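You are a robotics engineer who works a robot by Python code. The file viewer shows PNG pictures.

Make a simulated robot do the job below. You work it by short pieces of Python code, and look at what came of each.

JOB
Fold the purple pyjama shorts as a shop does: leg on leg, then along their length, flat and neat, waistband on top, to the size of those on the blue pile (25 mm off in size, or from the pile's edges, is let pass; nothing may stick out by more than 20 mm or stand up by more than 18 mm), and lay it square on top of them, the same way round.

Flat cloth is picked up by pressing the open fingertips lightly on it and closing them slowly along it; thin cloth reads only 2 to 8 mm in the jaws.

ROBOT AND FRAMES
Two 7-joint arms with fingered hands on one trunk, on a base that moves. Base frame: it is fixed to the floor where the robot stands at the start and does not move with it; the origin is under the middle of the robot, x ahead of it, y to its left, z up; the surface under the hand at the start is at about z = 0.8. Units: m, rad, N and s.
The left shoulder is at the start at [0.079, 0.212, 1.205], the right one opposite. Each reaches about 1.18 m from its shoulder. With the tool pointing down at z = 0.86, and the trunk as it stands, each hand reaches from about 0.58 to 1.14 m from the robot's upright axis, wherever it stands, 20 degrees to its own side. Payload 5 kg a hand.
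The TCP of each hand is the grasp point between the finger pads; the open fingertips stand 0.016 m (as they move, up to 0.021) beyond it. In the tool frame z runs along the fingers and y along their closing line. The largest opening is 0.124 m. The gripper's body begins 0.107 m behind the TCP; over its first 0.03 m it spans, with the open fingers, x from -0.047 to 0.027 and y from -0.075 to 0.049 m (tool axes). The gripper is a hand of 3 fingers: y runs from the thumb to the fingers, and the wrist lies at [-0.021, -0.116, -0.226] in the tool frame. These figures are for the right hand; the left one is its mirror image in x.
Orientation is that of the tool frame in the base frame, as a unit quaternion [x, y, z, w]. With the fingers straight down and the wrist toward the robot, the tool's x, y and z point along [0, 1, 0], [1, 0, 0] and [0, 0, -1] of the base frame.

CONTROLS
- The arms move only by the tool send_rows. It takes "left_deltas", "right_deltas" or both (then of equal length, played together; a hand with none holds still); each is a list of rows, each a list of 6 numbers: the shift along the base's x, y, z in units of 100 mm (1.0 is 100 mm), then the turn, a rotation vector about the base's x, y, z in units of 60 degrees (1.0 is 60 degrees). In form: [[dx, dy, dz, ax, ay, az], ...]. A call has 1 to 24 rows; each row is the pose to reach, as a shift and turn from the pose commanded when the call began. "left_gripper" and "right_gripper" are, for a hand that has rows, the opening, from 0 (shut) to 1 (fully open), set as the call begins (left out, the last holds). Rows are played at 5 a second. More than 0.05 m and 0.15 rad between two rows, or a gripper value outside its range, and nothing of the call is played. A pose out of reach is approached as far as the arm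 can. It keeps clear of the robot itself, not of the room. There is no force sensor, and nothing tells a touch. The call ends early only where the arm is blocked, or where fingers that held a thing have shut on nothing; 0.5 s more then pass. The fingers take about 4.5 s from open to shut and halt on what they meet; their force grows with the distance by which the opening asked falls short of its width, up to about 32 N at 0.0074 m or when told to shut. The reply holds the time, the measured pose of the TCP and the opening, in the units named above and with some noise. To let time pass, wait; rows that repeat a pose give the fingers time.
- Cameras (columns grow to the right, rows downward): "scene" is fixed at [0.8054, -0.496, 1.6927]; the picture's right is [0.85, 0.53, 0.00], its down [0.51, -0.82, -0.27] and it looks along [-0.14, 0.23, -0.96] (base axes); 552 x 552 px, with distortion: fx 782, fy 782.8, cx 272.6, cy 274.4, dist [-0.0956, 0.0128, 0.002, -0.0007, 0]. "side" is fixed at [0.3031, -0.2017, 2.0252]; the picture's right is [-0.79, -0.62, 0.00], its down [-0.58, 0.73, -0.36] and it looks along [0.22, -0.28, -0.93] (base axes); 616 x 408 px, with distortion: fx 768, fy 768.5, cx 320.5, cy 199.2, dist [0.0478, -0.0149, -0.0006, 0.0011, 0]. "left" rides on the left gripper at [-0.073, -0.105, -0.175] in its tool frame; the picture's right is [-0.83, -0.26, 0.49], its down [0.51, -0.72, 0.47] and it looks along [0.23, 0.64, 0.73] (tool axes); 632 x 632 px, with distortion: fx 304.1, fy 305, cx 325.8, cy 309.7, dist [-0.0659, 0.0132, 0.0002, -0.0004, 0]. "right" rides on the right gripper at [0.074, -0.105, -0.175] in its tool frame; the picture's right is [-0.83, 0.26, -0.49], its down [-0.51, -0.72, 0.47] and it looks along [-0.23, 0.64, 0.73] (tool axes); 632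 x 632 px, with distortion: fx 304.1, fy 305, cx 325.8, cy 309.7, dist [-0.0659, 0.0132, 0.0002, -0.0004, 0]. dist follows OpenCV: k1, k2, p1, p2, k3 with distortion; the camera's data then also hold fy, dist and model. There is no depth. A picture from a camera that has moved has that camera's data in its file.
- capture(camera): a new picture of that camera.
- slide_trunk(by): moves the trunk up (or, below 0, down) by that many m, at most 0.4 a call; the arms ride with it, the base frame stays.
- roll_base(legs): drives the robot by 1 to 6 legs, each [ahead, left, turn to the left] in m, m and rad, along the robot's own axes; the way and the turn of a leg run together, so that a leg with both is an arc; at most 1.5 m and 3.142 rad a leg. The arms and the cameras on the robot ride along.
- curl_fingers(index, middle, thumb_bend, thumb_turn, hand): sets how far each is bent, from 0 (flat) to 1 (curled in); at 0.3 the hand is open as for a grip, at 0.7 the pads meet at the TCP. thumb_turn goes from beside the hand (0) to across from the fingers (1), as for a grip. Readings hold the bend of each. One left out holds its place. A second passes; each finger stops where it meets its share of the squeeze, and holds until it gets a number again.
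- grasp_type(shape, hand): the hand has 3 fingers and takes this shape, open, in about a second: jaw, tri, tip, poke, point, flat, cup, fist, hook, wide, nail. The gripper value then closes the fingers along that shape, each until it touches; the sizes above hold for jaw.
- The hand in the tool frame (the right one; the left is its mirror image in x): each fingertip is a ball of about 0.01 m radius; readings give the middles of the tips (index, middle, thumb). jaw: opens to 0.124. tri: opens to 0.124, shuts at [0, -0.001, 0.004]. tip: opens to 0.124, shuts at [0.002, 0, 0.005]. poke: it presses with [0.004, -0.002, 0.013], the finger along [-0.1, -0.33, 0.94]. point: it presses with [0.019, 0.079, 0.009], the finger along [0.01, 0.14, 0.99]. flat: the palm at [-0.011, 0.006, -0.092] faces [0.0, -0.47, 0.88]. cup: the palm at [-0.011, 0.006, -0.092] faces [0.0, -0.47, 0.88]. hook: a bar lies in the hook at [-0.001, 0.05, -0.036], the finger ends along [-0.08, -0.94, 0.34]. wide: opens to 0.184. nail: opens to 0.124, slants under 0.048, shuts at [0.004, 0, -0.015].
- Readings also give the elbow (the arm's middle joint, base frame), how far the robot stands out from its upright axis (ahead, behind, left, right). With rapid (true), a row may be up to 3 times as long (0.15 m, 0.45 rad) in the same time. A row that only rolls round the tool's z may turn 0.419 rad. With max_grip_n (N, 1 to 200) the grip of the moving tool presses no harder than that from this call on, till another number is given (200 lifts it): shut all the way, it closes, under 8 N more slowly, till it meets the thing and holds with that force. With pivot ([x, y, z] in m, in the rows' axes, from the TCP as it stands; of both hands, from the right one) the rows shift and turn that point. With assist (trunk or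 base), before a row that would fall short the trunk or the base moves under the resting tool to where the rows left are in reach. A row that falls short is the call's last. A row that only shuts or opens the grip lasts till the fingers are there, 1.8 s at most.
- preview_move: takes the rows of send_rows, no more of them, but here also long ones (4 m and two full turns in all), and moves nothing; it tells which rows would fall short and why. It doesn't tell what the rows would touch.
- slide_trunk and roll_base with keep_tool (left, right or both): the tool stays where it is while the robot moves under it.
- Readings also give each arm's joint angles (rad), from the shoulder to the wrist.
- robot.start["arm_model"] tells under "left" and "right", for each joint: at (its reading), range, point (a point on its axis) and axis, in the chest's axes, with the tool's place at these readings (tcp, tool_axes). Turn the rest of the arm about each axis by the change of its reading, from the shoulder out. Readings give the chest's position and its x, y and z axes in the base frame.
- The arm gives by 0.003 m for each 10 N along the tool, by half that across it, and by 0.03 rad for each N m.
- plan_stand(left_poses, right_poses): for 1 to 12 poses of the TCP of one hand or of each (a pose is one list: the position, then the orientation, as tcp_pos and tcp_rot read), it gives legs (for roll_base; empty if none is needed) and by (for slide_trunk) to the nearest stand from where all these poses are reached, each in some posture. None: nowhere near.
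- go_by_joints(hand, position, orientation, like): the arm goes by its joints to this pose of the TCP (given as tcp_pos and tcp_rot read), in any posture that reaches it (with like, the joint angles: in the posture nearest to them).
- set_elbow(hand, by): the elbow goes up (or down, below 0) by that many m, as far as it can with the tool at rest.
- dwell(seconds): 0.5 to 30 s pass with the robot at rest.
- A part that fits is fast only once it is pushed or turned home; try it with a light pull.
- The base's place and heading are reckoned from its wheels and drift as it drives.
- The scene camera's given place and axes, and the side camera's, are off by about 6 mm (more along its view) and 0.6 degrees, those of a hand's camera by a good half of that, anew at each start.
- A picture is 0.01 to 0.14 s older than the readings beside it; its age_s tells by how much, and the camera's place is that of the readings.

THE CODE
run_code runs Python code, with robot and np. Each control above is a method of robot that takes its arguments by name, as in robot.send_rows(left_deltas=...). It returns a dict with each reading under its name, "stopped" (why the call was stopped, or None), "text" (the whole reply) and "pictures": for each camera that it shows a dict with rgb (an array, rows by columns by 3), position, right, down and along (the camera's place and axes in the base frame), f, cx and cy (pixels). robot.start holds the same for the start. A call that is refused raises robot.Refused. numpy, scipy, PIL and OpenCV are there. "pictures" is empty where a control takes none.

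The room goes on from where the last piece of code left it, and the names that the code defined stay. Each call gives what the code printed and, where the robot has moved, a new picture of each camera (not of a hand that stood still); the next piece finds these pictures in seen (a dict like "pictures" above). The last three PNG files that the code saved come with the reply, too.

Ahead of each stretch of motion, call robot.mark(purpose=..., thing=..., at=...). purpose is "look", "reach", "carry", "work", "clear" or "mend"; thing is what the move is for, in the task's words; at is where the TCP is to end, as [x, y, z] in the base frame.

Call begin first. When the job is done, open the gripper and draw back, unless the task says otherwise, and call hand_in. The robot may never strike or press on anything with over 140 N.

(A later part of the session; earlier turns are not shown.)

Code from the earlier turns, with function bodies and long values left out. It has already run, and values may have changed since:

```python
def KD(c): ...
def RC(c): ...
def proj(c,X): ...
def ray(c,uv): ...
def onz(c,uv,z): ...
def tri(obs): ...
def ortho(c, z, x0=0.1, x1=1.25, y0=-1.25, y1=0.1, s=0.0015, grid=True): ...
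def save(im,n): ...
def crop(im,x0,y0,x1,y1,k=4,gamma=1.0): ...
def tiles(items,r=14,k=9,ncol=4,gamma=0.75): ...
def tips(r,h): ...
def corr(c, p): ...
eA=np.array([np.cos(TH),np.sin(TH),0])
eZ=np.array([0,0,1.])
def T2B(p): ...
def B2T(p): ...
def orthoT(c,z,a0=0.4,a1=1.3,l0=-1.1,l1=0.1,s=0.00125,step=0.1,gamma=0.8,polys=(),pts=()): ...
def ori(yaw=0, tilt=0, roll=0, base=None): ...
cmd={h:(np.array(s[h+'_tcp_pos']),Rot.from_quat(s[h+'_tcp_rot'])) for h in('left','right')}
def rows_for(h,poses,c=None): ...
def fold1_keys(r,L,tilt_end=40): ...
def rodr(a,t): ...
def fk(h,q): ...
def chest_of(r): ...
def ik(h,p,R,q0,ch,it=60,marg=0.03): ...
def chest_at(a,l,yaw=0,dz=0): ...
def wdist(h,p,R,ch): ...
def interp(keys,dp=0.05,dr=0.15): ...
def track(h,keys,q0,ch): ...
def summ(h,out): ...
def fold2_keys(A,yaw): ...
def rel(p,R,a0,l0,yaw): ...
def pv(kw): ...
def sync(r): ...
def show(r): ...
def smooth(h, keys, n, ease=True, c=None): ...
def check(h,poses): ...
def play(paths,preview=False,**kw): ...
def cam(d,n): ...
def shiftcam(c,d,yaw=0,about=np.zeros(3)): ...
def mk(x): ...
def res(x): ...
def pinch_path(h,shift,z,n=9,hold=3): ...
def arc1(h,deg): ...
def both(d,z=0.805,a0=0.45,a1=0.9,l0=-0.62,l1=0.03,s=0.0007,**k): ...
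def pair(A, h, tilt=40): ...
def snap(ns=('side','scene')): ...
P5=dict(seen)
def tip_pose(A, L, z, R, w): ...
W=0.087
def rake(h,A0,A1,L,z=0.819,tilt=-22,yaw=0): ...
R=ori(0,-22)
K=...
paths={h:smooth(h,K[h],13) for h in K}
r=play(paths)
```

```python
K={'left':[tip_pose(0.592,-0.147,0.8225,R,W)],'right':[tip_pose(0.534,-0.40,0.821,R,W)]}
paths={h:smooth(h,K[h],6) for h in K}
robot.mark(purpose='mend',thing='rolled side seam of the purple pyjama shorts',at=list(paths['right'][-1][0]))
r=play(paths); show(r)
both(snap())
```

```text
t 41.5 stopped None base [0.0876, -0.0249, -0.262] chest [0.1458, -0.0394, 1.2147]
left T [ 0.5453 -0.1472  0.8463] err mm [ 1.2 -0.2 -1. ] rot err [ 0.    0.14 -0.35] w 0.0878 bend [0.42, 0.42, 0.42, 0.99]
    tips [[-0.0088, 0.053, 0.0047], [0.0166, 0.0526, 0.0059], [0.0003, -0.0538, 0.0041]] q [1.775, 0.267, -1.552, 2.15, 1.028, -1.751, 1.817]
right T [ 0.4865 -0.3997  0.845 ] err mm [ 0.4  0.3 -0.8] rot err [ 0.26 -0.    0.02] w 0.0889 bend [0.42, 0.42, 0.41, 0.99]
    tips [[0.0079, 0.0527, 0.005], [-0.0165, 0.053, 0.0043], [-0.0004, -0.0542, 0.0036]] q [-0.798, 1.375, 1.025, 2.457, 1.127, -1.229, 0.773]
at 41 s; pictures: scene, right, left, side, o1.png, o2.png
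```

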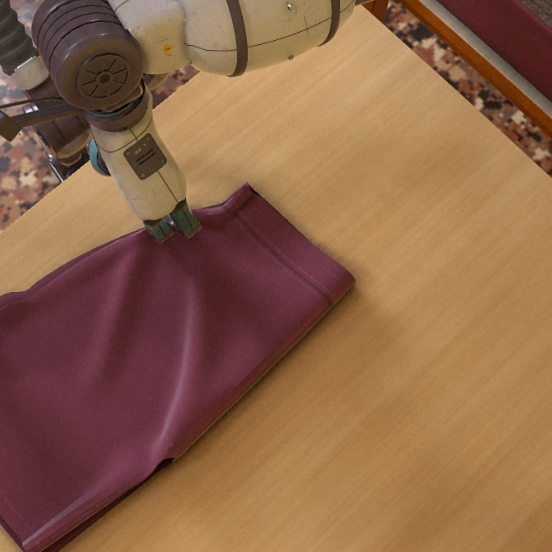

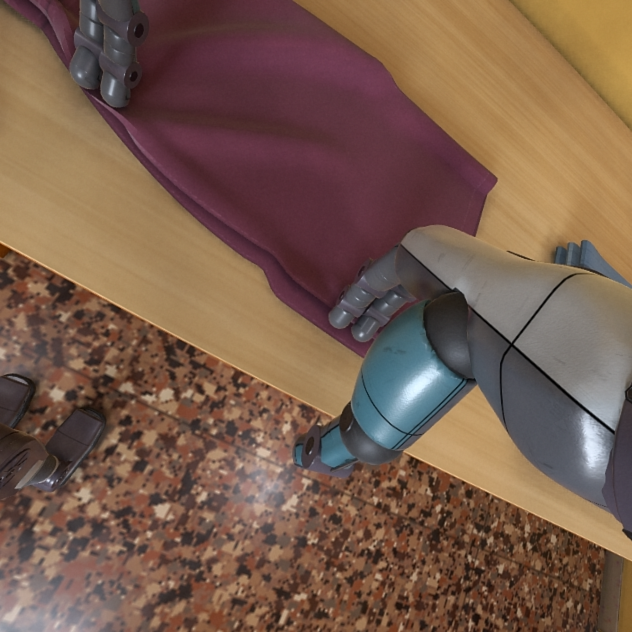

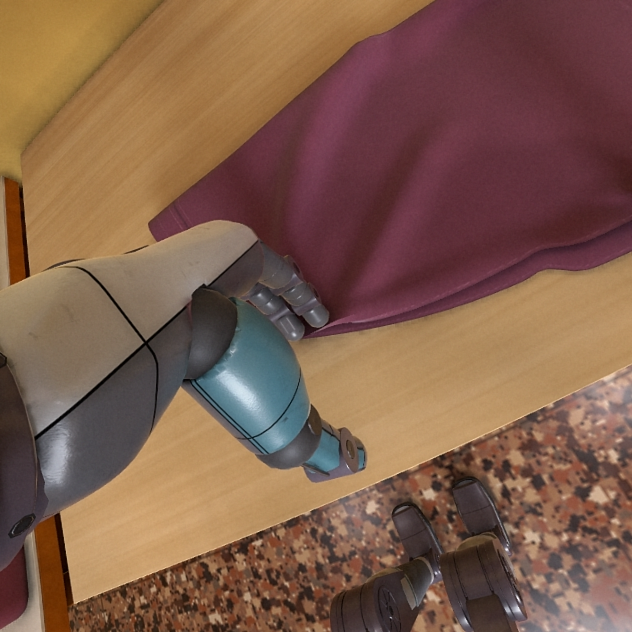

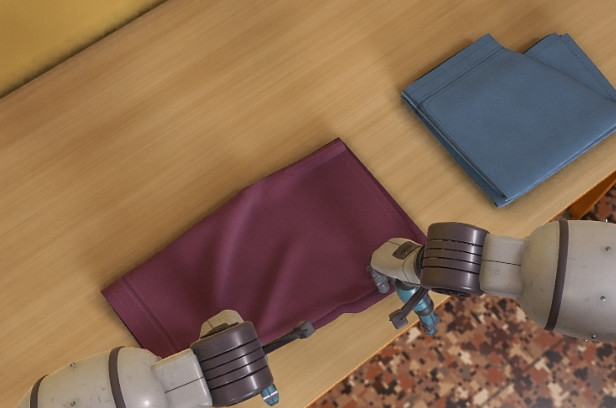

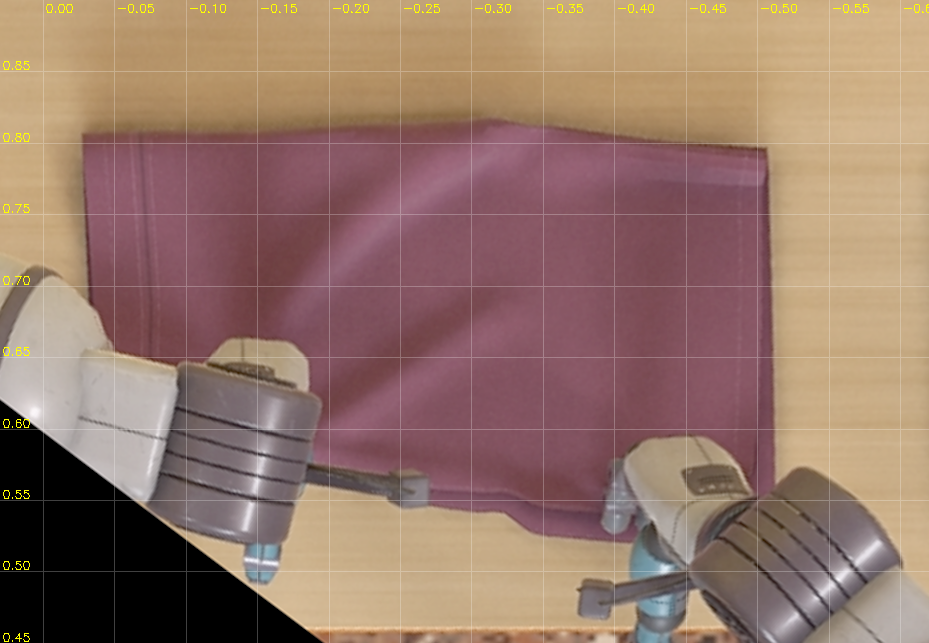

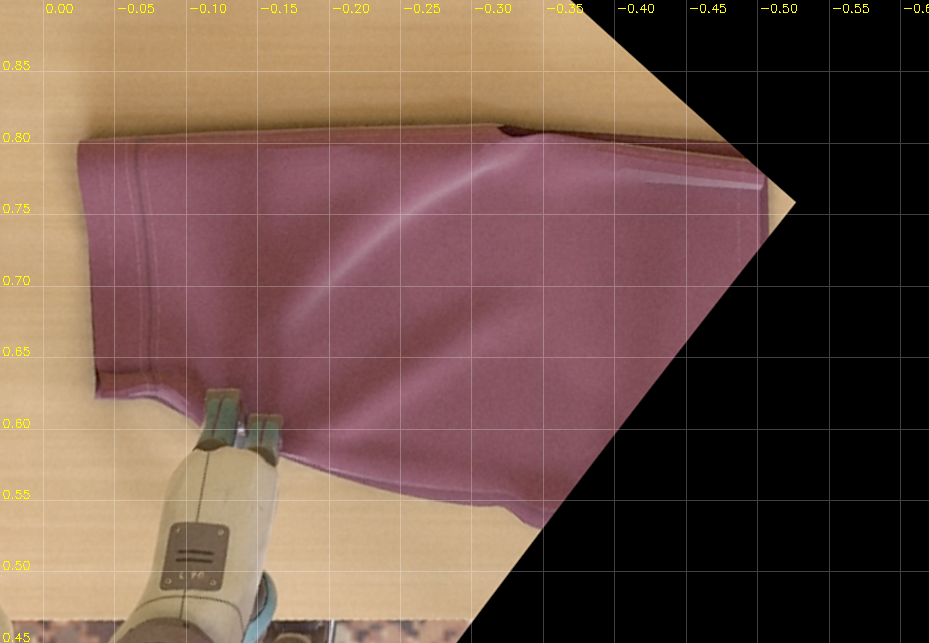

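```python
paths={'left':smooth('left',[(cmd['left'][0]+T2B([0.012,0,0.03]),R),(T2B([0.62,0.0,0.93]),ori(0,-10))],8),
       'right':smooth('right',[(cmd['right'][0]+T2B([0.014,-0.004,0.03]),R),(T2B([0.56,-0.56,0.94]),ori(0,-10))],8)}
play(paths,True)
robot.mark(purpose='clear',thing='purple pyjama shorts',at=list(paths['right'][-1][0]))
r=play(paths); show(r)
both(snap())
```

```text
{'left': array([0.039, 0.044]), 'right': array([0.039, 0.043])} every row is in reach
t 43.7 stopped None base [0.0876, -0.0249, -0.262] chest [0.1455, -0.0394, 1.2149]
left T [ 6.212e-01 -8.000e-04  9.290e-01] err mm [ 1.2 -0.8 -1. ] rot err [ 0.05 -0.09 -0.11] w 0.0874 bend [0.42, 0.42, 0.41, 0.99]
    tips [[-0.0088, 0.053, 0.0047], [0.0166, 0.0526, 0.0059], [0.0003, -0.0538, 0.0041]] q [1.958, 0.62, -1.531, 2.34, 0.998, -1.677, 1.674]
right T [ 0.5597 -0.5602  0.9394] err mm [-0.3 -0.2 -0.6] rot err [0.15 0.01 0.27] w 0.0889 bend [0.42, 0.42, 0.41, 0.99]
    tips [[0.0079, 0.0527, 0.005], [-0.0165, 0.053, 0.0043], [-0.0004, -0.0542, 0.0036]] q [-0.688, 1.222, 1.243, 2.185, 1.347, -1.201, 0.302]
at 44 s; pictures: scene, right, left, side, o1.png, o2.png
```

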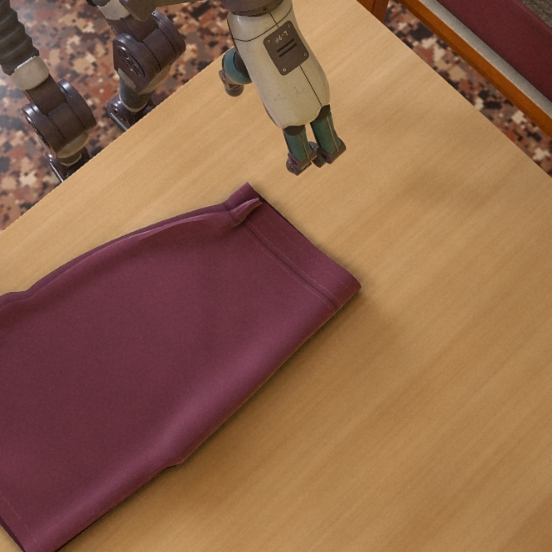

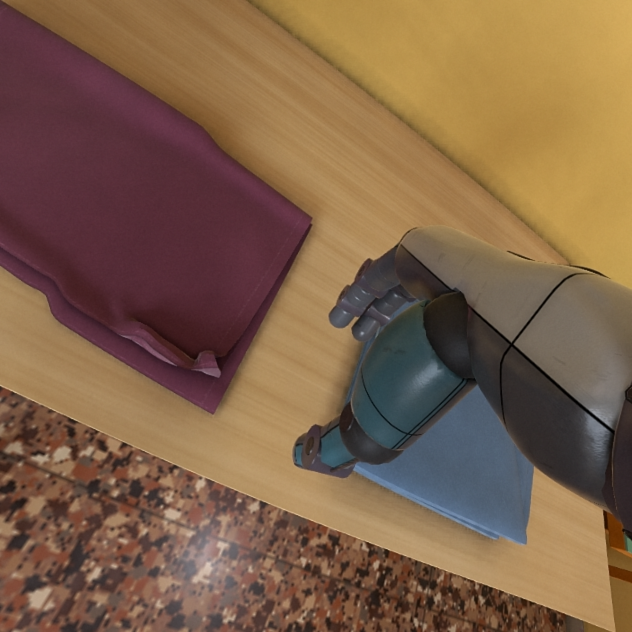

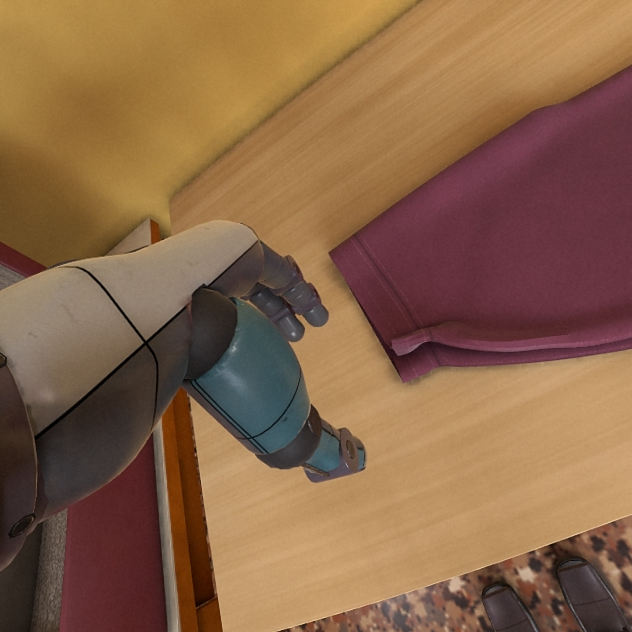

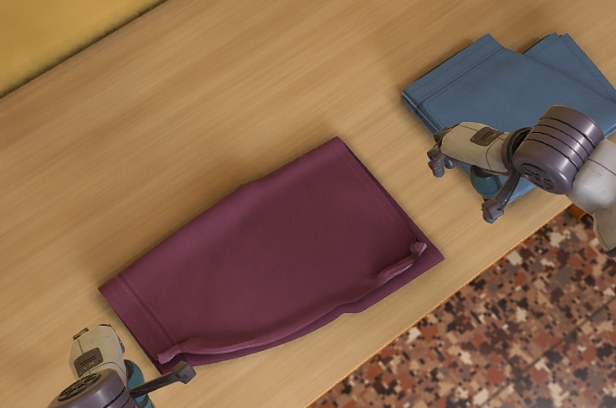

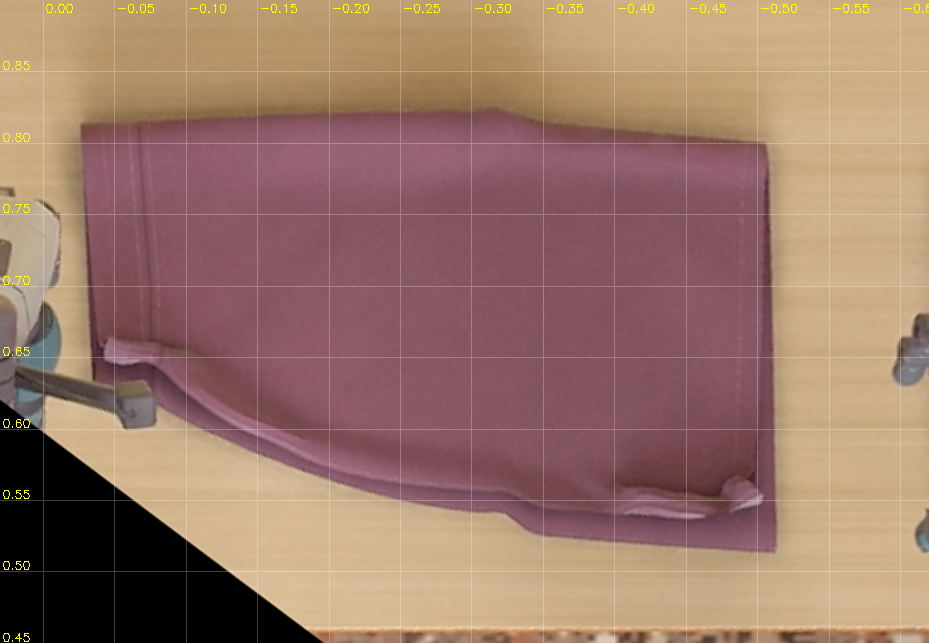

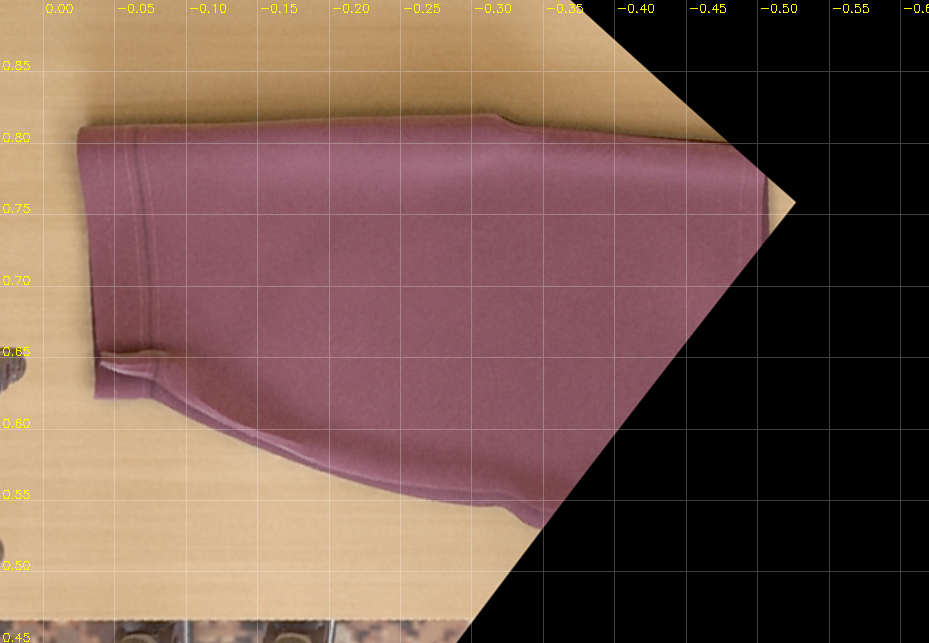

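```python
P6=dict(seen)
def avg(n,k=6):
    cs=[robot.capture(camera=n)['pictures'][n] for _ in range(k)]
    c=dict(cs[-1]); c['rgb']=np.mean([x['rgb'].astype(float) for x in cs],0).round().astype(np.uint8); return c
A6={n:avg(n,4) for n in('left','right','side','scene')}
save(np.vstack([crop(A6['right']['rgb'],80,300,260,420,6,0.55),crop(A6['left']['rgb'],370,310,550,395,6,0.55)]),'c1.png')
save(np.vstack([crop(A6['side']['rgb'],340,220,460,310,8,0.55),crop(A6['scene']['rgb'],160,175,280,245,8,0.55)]),'c2.png')
```

```text
at 44 s; pictures: c1.png, c2.png
```

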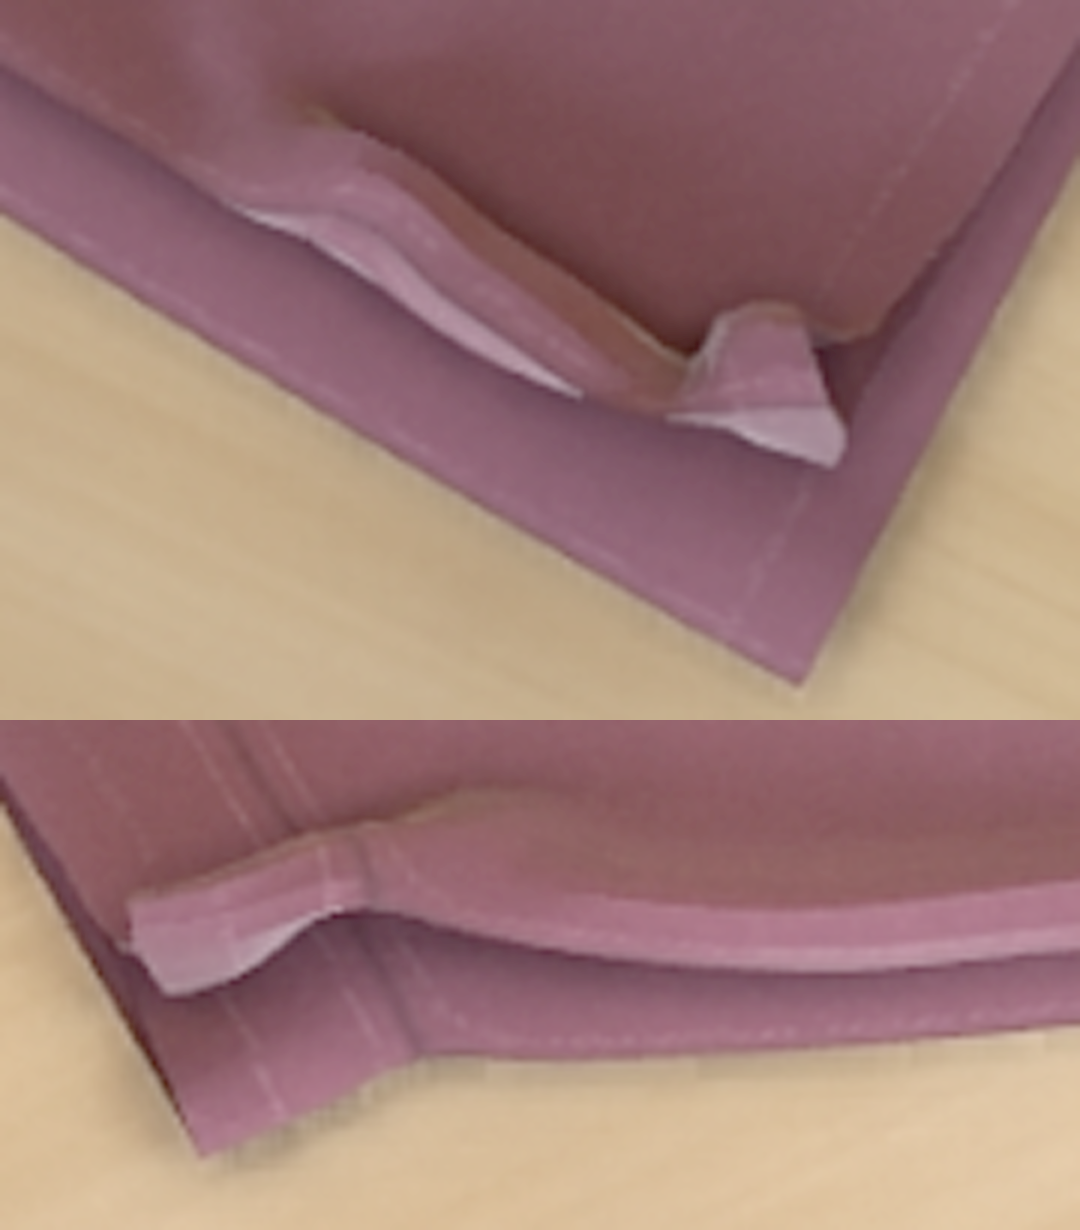

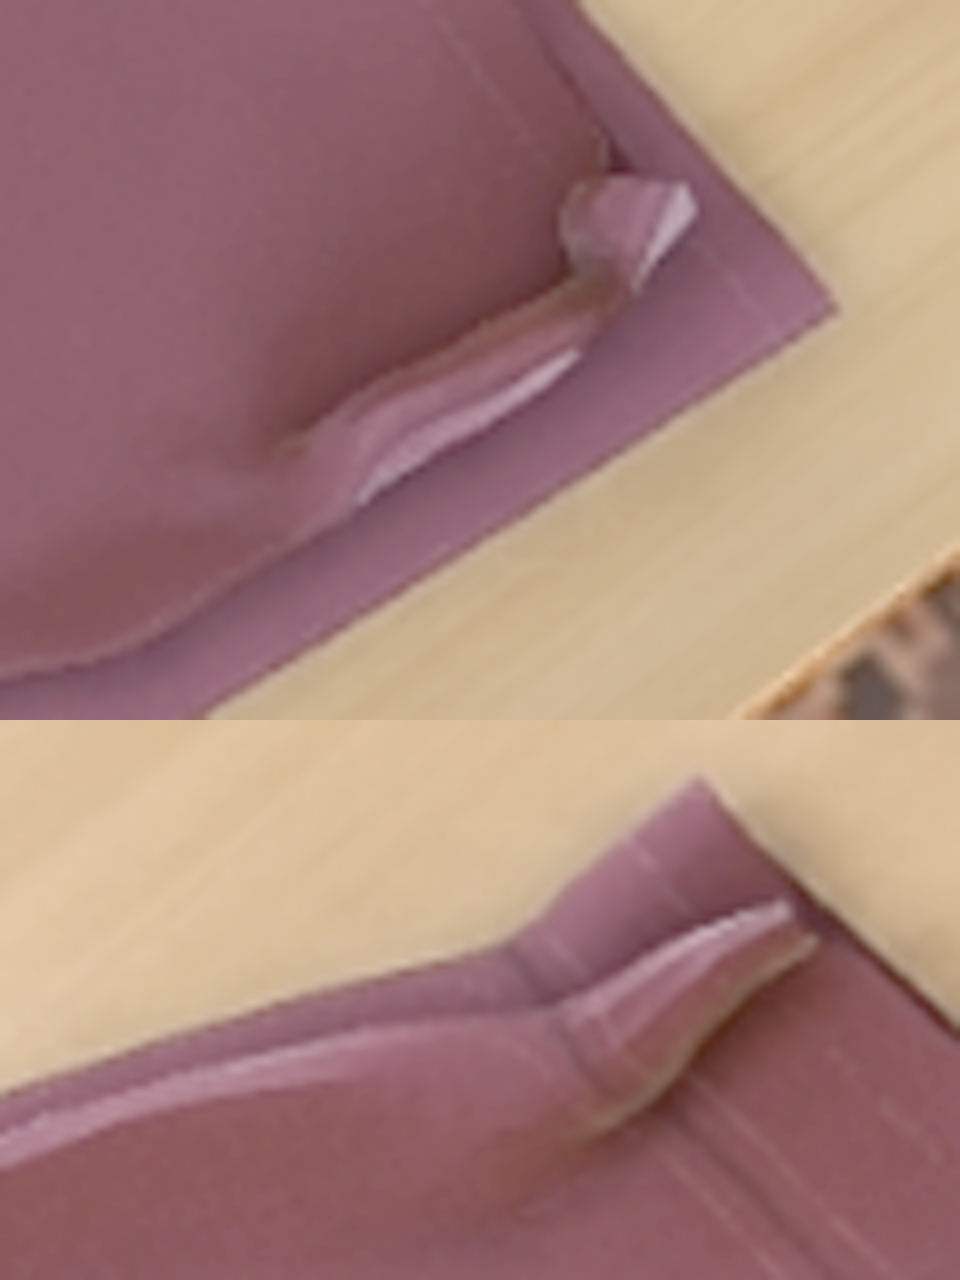

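```python
def T3(d,o):
    X,e=tri([(cam(d,c),uv) for c,uv in o]); return np.round(B2T(X),4),[list(x) for x in e]
print('low hem corner',T3(A6,[('right',(213.5,414)),('side',(444.6,258.6))]))
print('hem seam end',T3(A6,[('right',(219.2,368)),('side',(426,243.1))]))
print('hem top',T3(A6,[('right',(213.5,351)),('side',(416.5,242))]))
print('hem front',T3(A6,[('right',(219.3,377.3)),('side',(427,246))]))
print('ridge',T3(A6,[('right',(137,331)),('side',(387,272))]))
print('low waist corner',T3(A6,[('left',(403.7,383)),('scene',(247.5,181.8))]))
print('waist top',T3(A6,[('left',(391.7,340)),('scene',(262.5,202.3))]))
print('waist front',T3(A6,[('left',(397.5,355.8)),('scene',(258.3,197.3))]))
print('waist seam',T3(A6,[('left',(430,328)),('scene',(236,222))]))
print('inner corner',T3(A6,[('right',(312,218)),('side',(338,137))]))
```

```text
low hem corner (array([ 0.5139, -0.5104,  0.8096]), [[np.float64(-0.5), np.float64(1.5)], [np.float64(-0.7), np.float64(-0.6)]])
hem seam end (array([ 0.5467, -0.4918,  0.8467]), [[np.float64(-1.2), np.float64(1.5)], [np.float64(-0.5), np.float64(-0.9)]])
hem top (array([ 0.5566, -0.4797,  0.8504]), [[np.float64(-1.4), np.float64(1.4)], [np.float64(-0.4), np.float64(-1.0)]])
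hem front (array([ 0.5449, -0.497 ,  0.8236]), [[np.float64(-0.5), np.float64(0.7)], [np.float64(-0.3), np.float64(-0.4)]])
ridge (array([ 0.5465, -0.4139,  0.8337]), [[np.float64(0.5), np.float64(-0.6)], [np.float64(0.2), np.float64(0.3)]])
low waist corner (array([ 0.6199, -0.0324,  0.7982]), [[np.float64(1.1), np.float64(-0.3)], [np.float64(0.8), np.float64(-0.5)]])
waist top (array([ 0.6588, -0.0435,  0.8208]), [[np.float64(0.3), np.float64(-0.1)], [np.float64(0.3), np.float64(-0.1)]])
waist front (array([ 0.6462, -0.0394,  0.8059]), [[np.float64(0.1), np.float64(-0.0)], [np.float64(0.1), np.float64(-0.0)]])
waist seam (array([ 0.6535, -0.0821,  0.8125]), [[np.float64(0.1), np.float64(-0.0)], [np.float64(0.1), np.float64(-0.0)]])
inner corner (array([ 0.789 , -0.4985,  0.822 ]), [[np.float64(1.5), np.float64(-0.0)], [np.float64(-0.5), np.float64(1.1)]])
at 44 s; pictures: none, as the robot has not moved
```

```python
R=ori(0,-18)
KL=[(0.682,-0.045,0.865),(0.675,-0.055,0.830),(0.658,-0.055,0.829),(0.643,-0.055,0.825),(0.635,-0.055,0.819),(0.633,-0.055,0.814)]
KR=[(0.590,-0.49,0.875),(0.580,-0.48,0.842),(0.562,-0.48,0.840),(0.545,-0.482,0.833),(0.533,-0.484,0.822),(0.530,-0.485,0.813)]
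K={'left':[tip_pose(*k,R,W) for k in KL],'right':[tip_pose(*k,R,W) for k in KR]}
paths={}
for h in K:
    a=smooth(h,K[h][:2],7); b=interp(K[h][1:],dp=0.009)
    paths[h]=a+smooth(h,K[h][2:],8,False,c={h:K[h][1]})
play(paths,True)
robot.mark(purpose='mend',thing='curled corners of the purple pyjama shorts',at=list(paths['right'][-1][0]))
r=play(paths); show(r)
both(snap())
```

```text
{'left': array([0.022, 0.047]), 'right': array([0.027, 0.042])} every row is in reach
t 47.3 stopped None base [0.0876, -0.0249, -0.262] chest [0.1454, -0.0391, 1.2152]
left T [ 0.5859 -0.0556  0.8356] err mm [ 2.5 -0.6  0.3] rot err [-0.05 -0.6  -0.07] w 0.0874 bend [0.42, 0.42, 0.41, 0.99]
    tips [[-0.009, 0.0543, 0.0047], [0.0166, 0.0526, 0.0059], [0.0003, -0.0538, 0.0041]] q [1.834, 0.487, -1.625, 2.244, 0.951, -1.637, 1.744]
right T [ 0.4812 -0.4852  0.8346] err mm [ 0.7 -0.2  0.3] rot err [-0.05 -0.44  0.09] w 0.0885 bend [0.42, 0.42, 0.41, 0.99]
    tips [[0.0079, 0.0527, 0.005], [-0.0165, 0.053, 0.0043], [-0.0004, -0.0542, 0.0036]] q [-0.806, 1.192, 1.058, 2.36, 1.141, -1.136, 0.501]
at 47 s; pictures: scene, right, left, side, o1.png, o2.png
```

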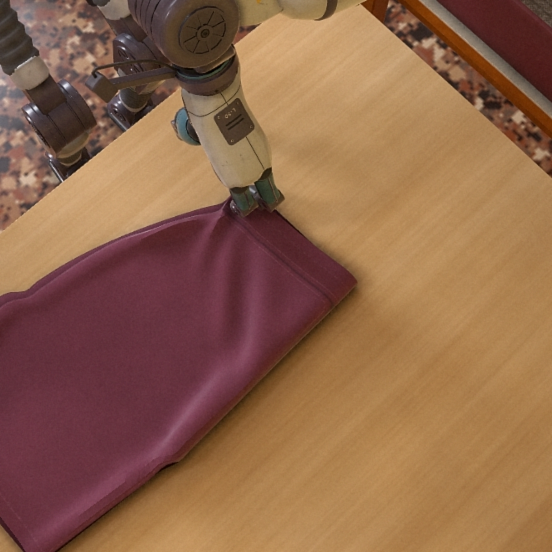

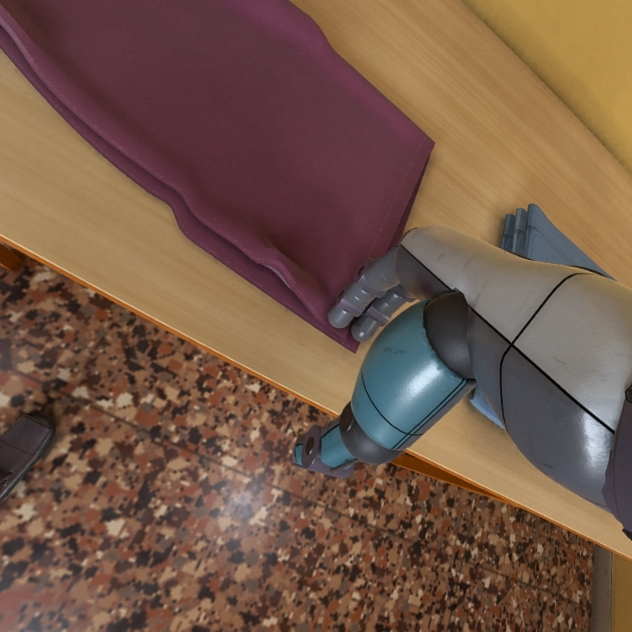

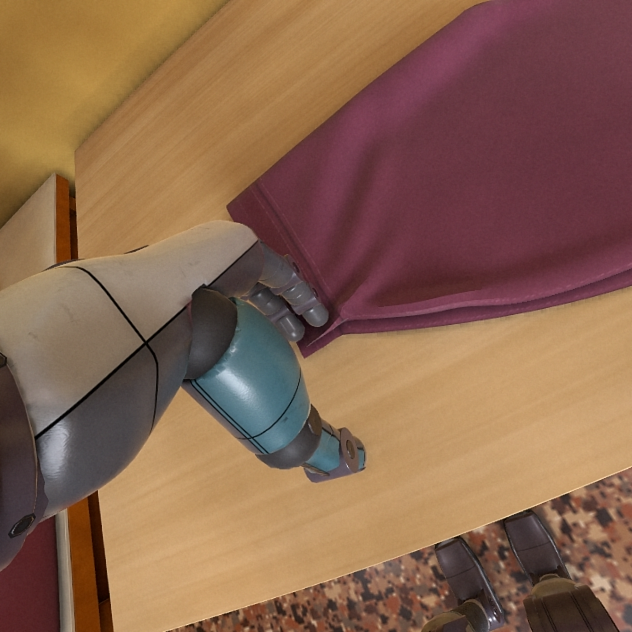

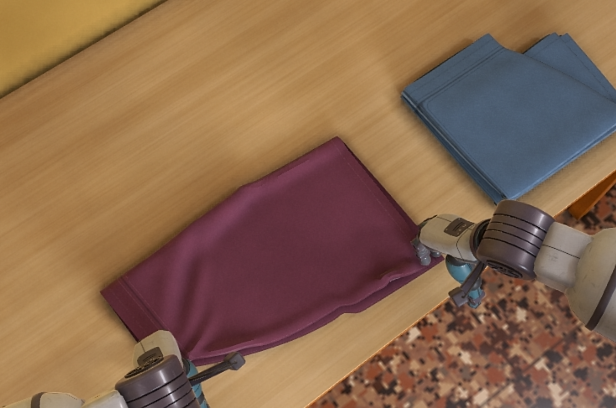

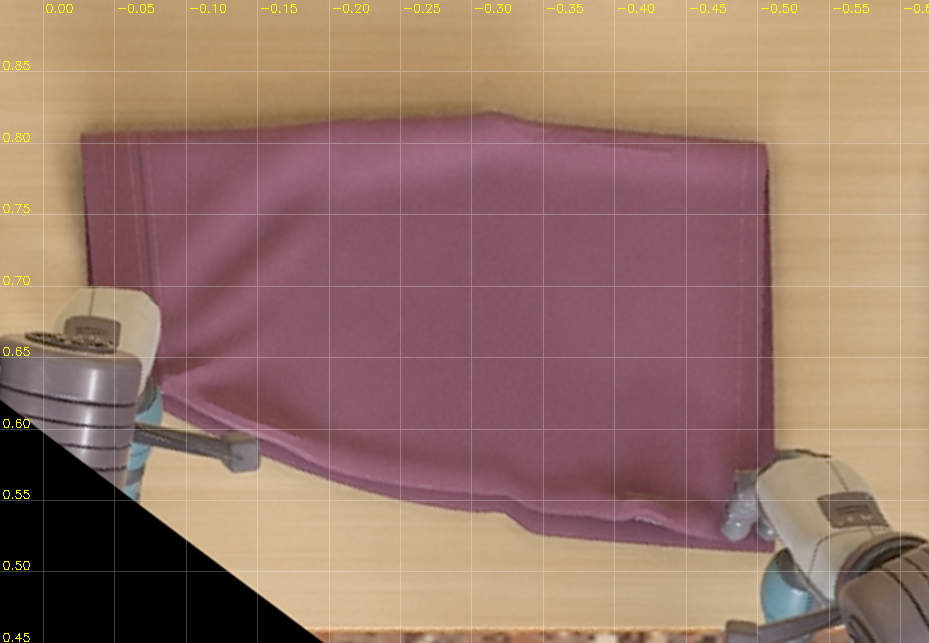

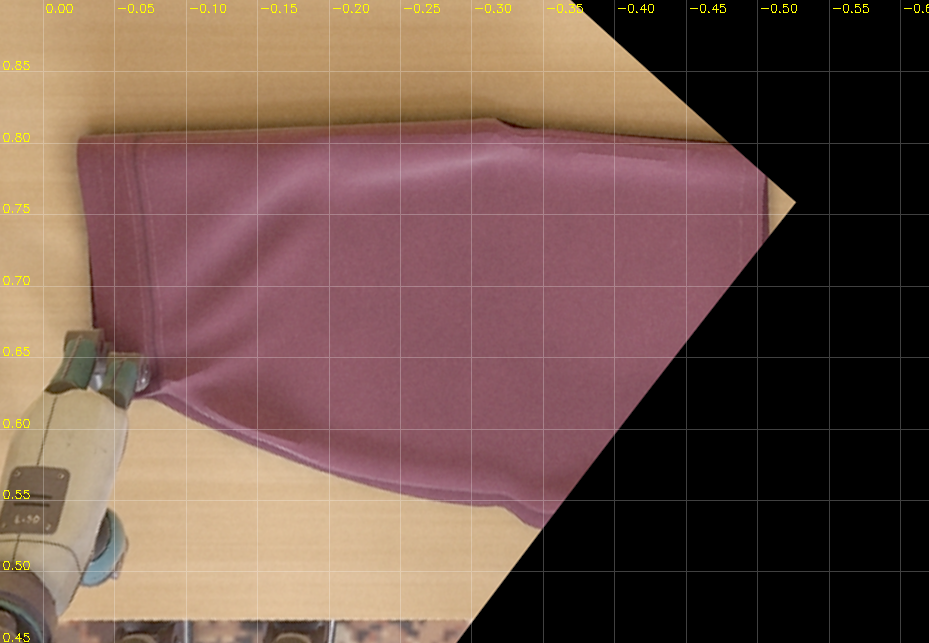

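```python
paths={}
for h in cmd:
    p,R=cmd[h]
    paths[h]=[(p+eZ*dz+eA*da,R) for dz,da in [(-0.002,-0.001),(-0.0035,-0.002),(-0.0035,-0.002),(0.002,-0.002),(0.012,0),(0.03,0.004),(0.048,0.01),(0.058,0.014)]]
robot.mark(purpose='mend',thing='curled corners of the purple pyjama shorts',at=list(paths['right'][-1][0]))
r=play(paths); show(r)
A7={n:avg(n,3) for n in('left','right','side','scene')}
save(np.vstack([crop(A7['right']['rgb'],200,260,380,380,5,0.55),crop(A7['left']['rgb'],260,300,440,400,5,0.55)]),'c1.png')
both(A7)
```

```text
t 49.5 stopped None base [0.0876, -0.0249, -0.262] chest [0.1457, -0.0393, 1.2144]
left T [ 0.5986 -0.0557  0.8925] err mm [ 1.1 -0.7 -0.8] rot err [ 0.02  0.05 -0.08] w 0.0878 bend [0.42, 0.42, 0.41, 0.99]
    tips [[-0.008, 0.0523, 0.0055], [0.0166, 0.0526, 0.0059], [0.0003, -0.0538, 0.0041]] q [1.906, 0.489, -1.546, 2.241, 1.077, -1.674, 1.714]
right T [ 0.4949 -0.4856  0.892 ] err mm [ 0.4 -0.6 -0.3] rot err [ 0.07 -0.1   0.07] w 0.0878 bend [0.42, 0.42, 0.41, 0.99]
    tips [[0.0079, 0.0527, 0.005], [-0.0165, 0.053, 0.0043], [-0.0004, -0.0542, 0.0036]] q [-0.771, 1.21, 1.187, 2.367, 1.264, -1.26, 0.482]
at 49 s; pictures: scene, right, left, side, c1.png, o1.png, o2.png
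```

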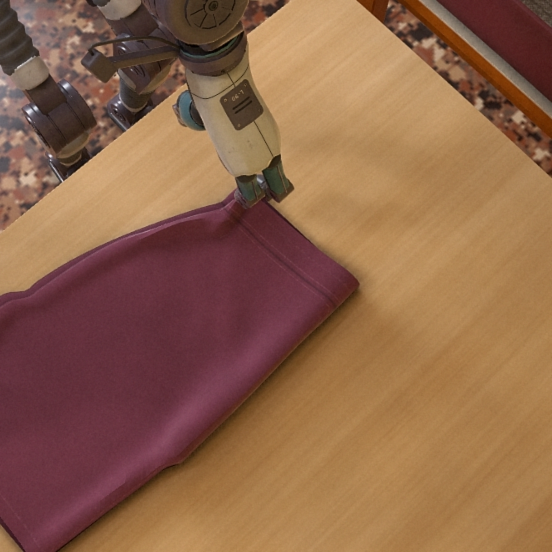

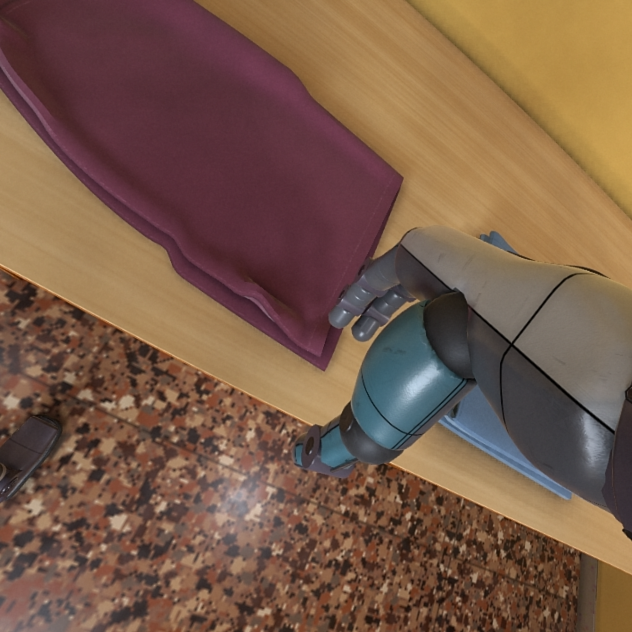

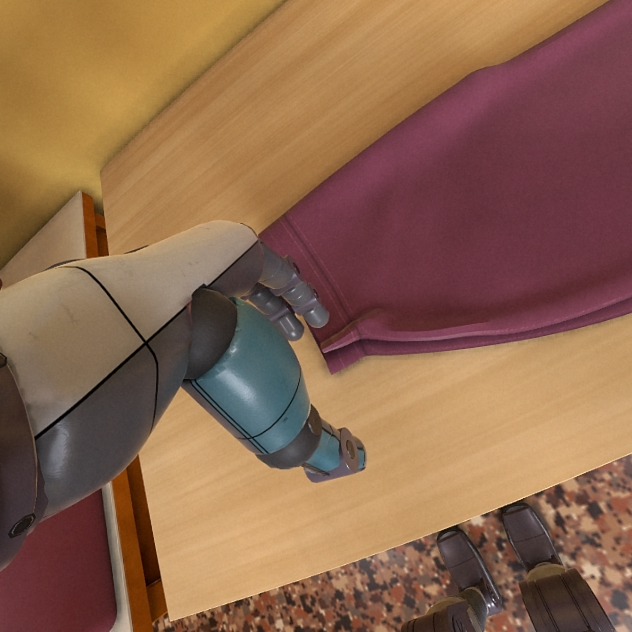

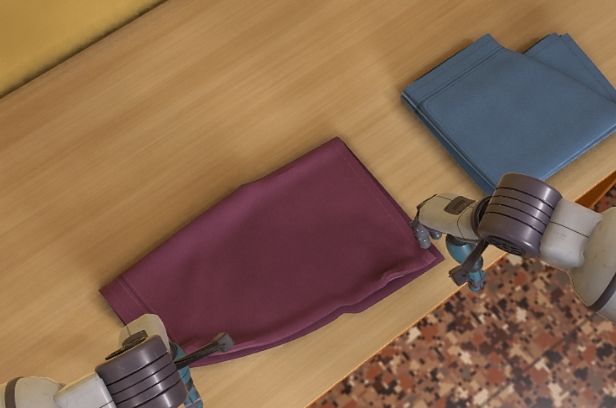

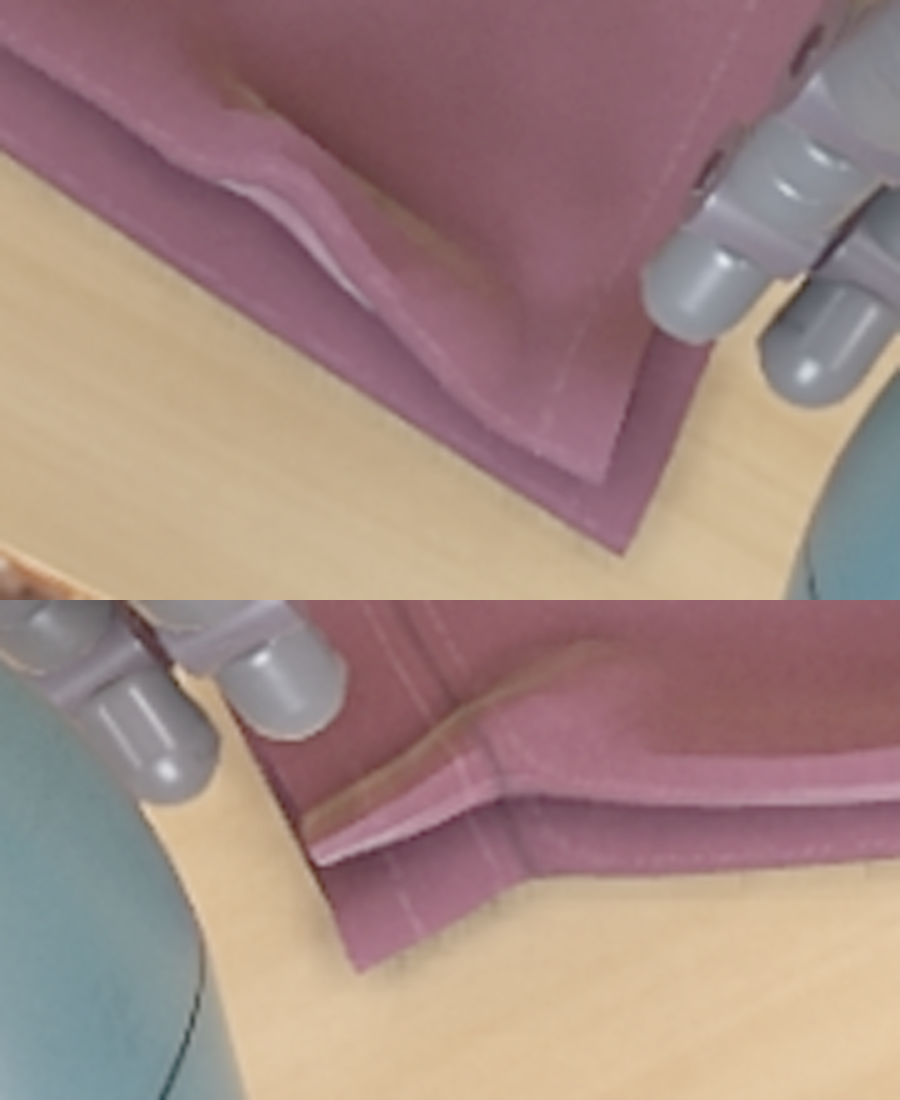

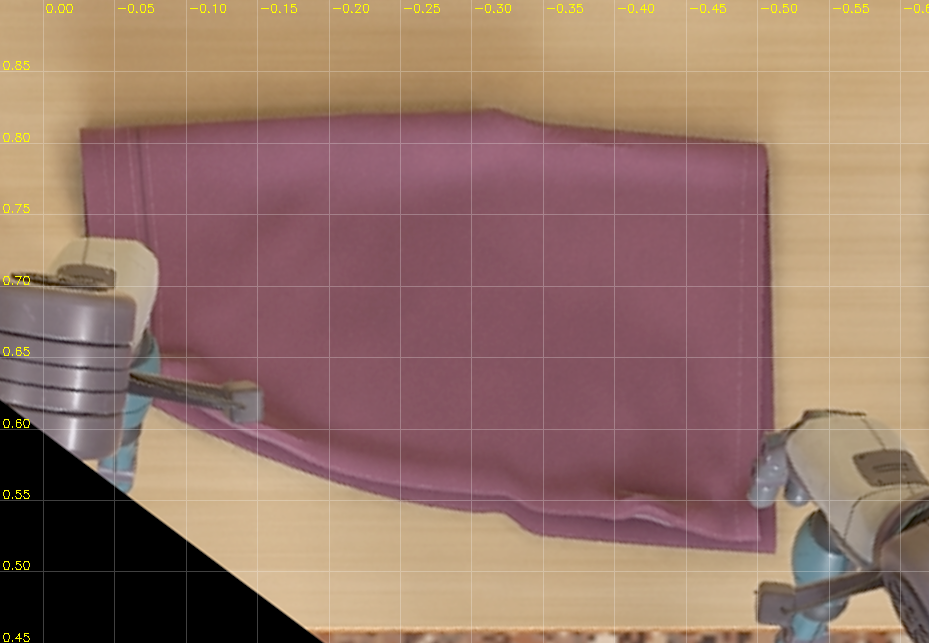

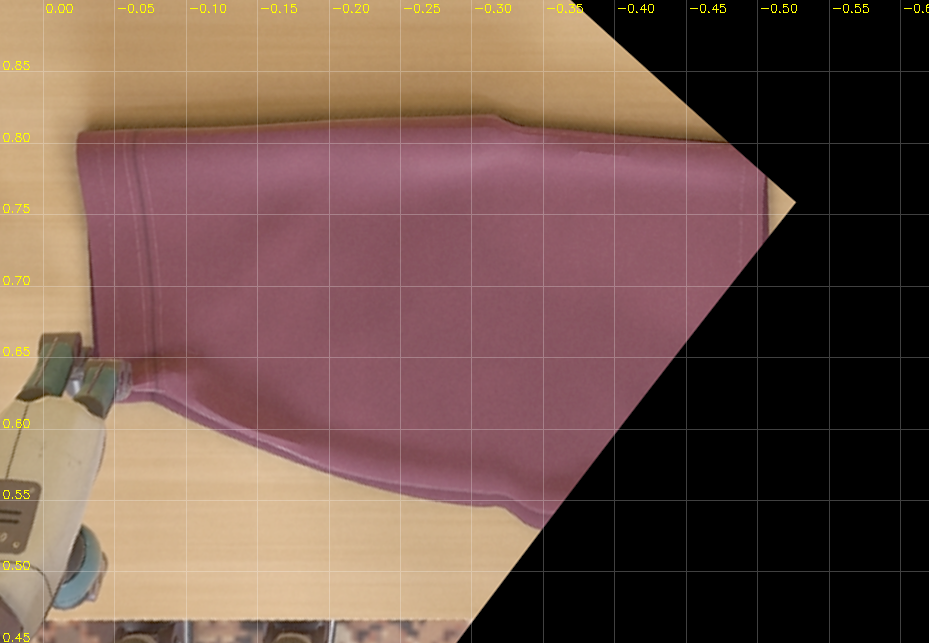

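```python
def stroke(h,Ae,L,yaw,tilt=-20,zp=0.811,w=W,top=0.833):
    R=ori(yaw,tilt); y=np.array([np.cos(np.radians(yaw)),np.sin(np.radians(yaw))])
    f=lambda d,z:tip_pose(Ae+y[0]*d,L+y[1]*d,z,R,w)
    return [f(0.052,top+0.022),f(0.046,top),f(0.032,top-0.001),f(0.021,top-0.008),f(0.014,zp+0.006),f(0.012,zp),f(0.012,zp),f(0.012,zp+0.008),f(0.016,zp+0.025),f(0.024,zp+0.045)]
K={'left':stroke('left',0.606,-0.098,-22),'right':stroke('right',0.523,-0.422,-3,top=0.836)}
paths={h:smooth(h,K[h][:1],5)+K[h][1:] for h in K}
play(paths,True)
robot.mark(purpose='mend',thing='kinks in the side seam of the purple pyjama shorts',at=list(paths['right'][-1][0]))
r=play(paths); show(r)
A7={n:avg(n,3) for n in('left','right','side','scene')}
save(np.vstack([crop(A7['right']['rgb'],180,230,380,380,4,0.55),crop(A7['left']['rgb'],270,270,470,400,4,0.55)]),'c1.png')
both(A7)
```

```text
{'left': array([0.023, 0.122]), 'right': array([0.023, 0.02 ])} every row is in reach
t 52.7 stopped None base [0.0876, -0.0249, -0.262] chest [0.1457, -0.0394, 1.2149]
left T [ 0.5845 -0.0891  0.8778] err mm [ 1.5 -0.4 -1.3] rot err [0.23 0.17 0.09] w 0.0878 bend [0.42, 0.42, 0.41, 0.99]
    tips [[-0.0083, 0.0532, 0.0046], [0.0152, 0.0531, 0.0044], [0.0003, -0.0538, 0.0041]] q [1.906, 0.435, -1.576, 2.192, 1.1, -1.543, 1.368]
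right T [ 0.499  -0.4203  0.8786] err mm [ 0.7  0.4 -0.5] rot err [ 0.25 -0.1   0.41] w 0.0878 bend [0.42, 0.42, 0.41, 0.99]
    tips [[0.0079, 0.0527, 0.005], [-0.0165, 0.053, 0.0043], [-0.0004, -0.0542, 0.0036]] q [-0.721, 1.325, 1.066, 2.445, 1.185, -1.288, 0.737]
at 53 s; pictures: scene, right, left, side, c1.png, o1.png, o2.png
```

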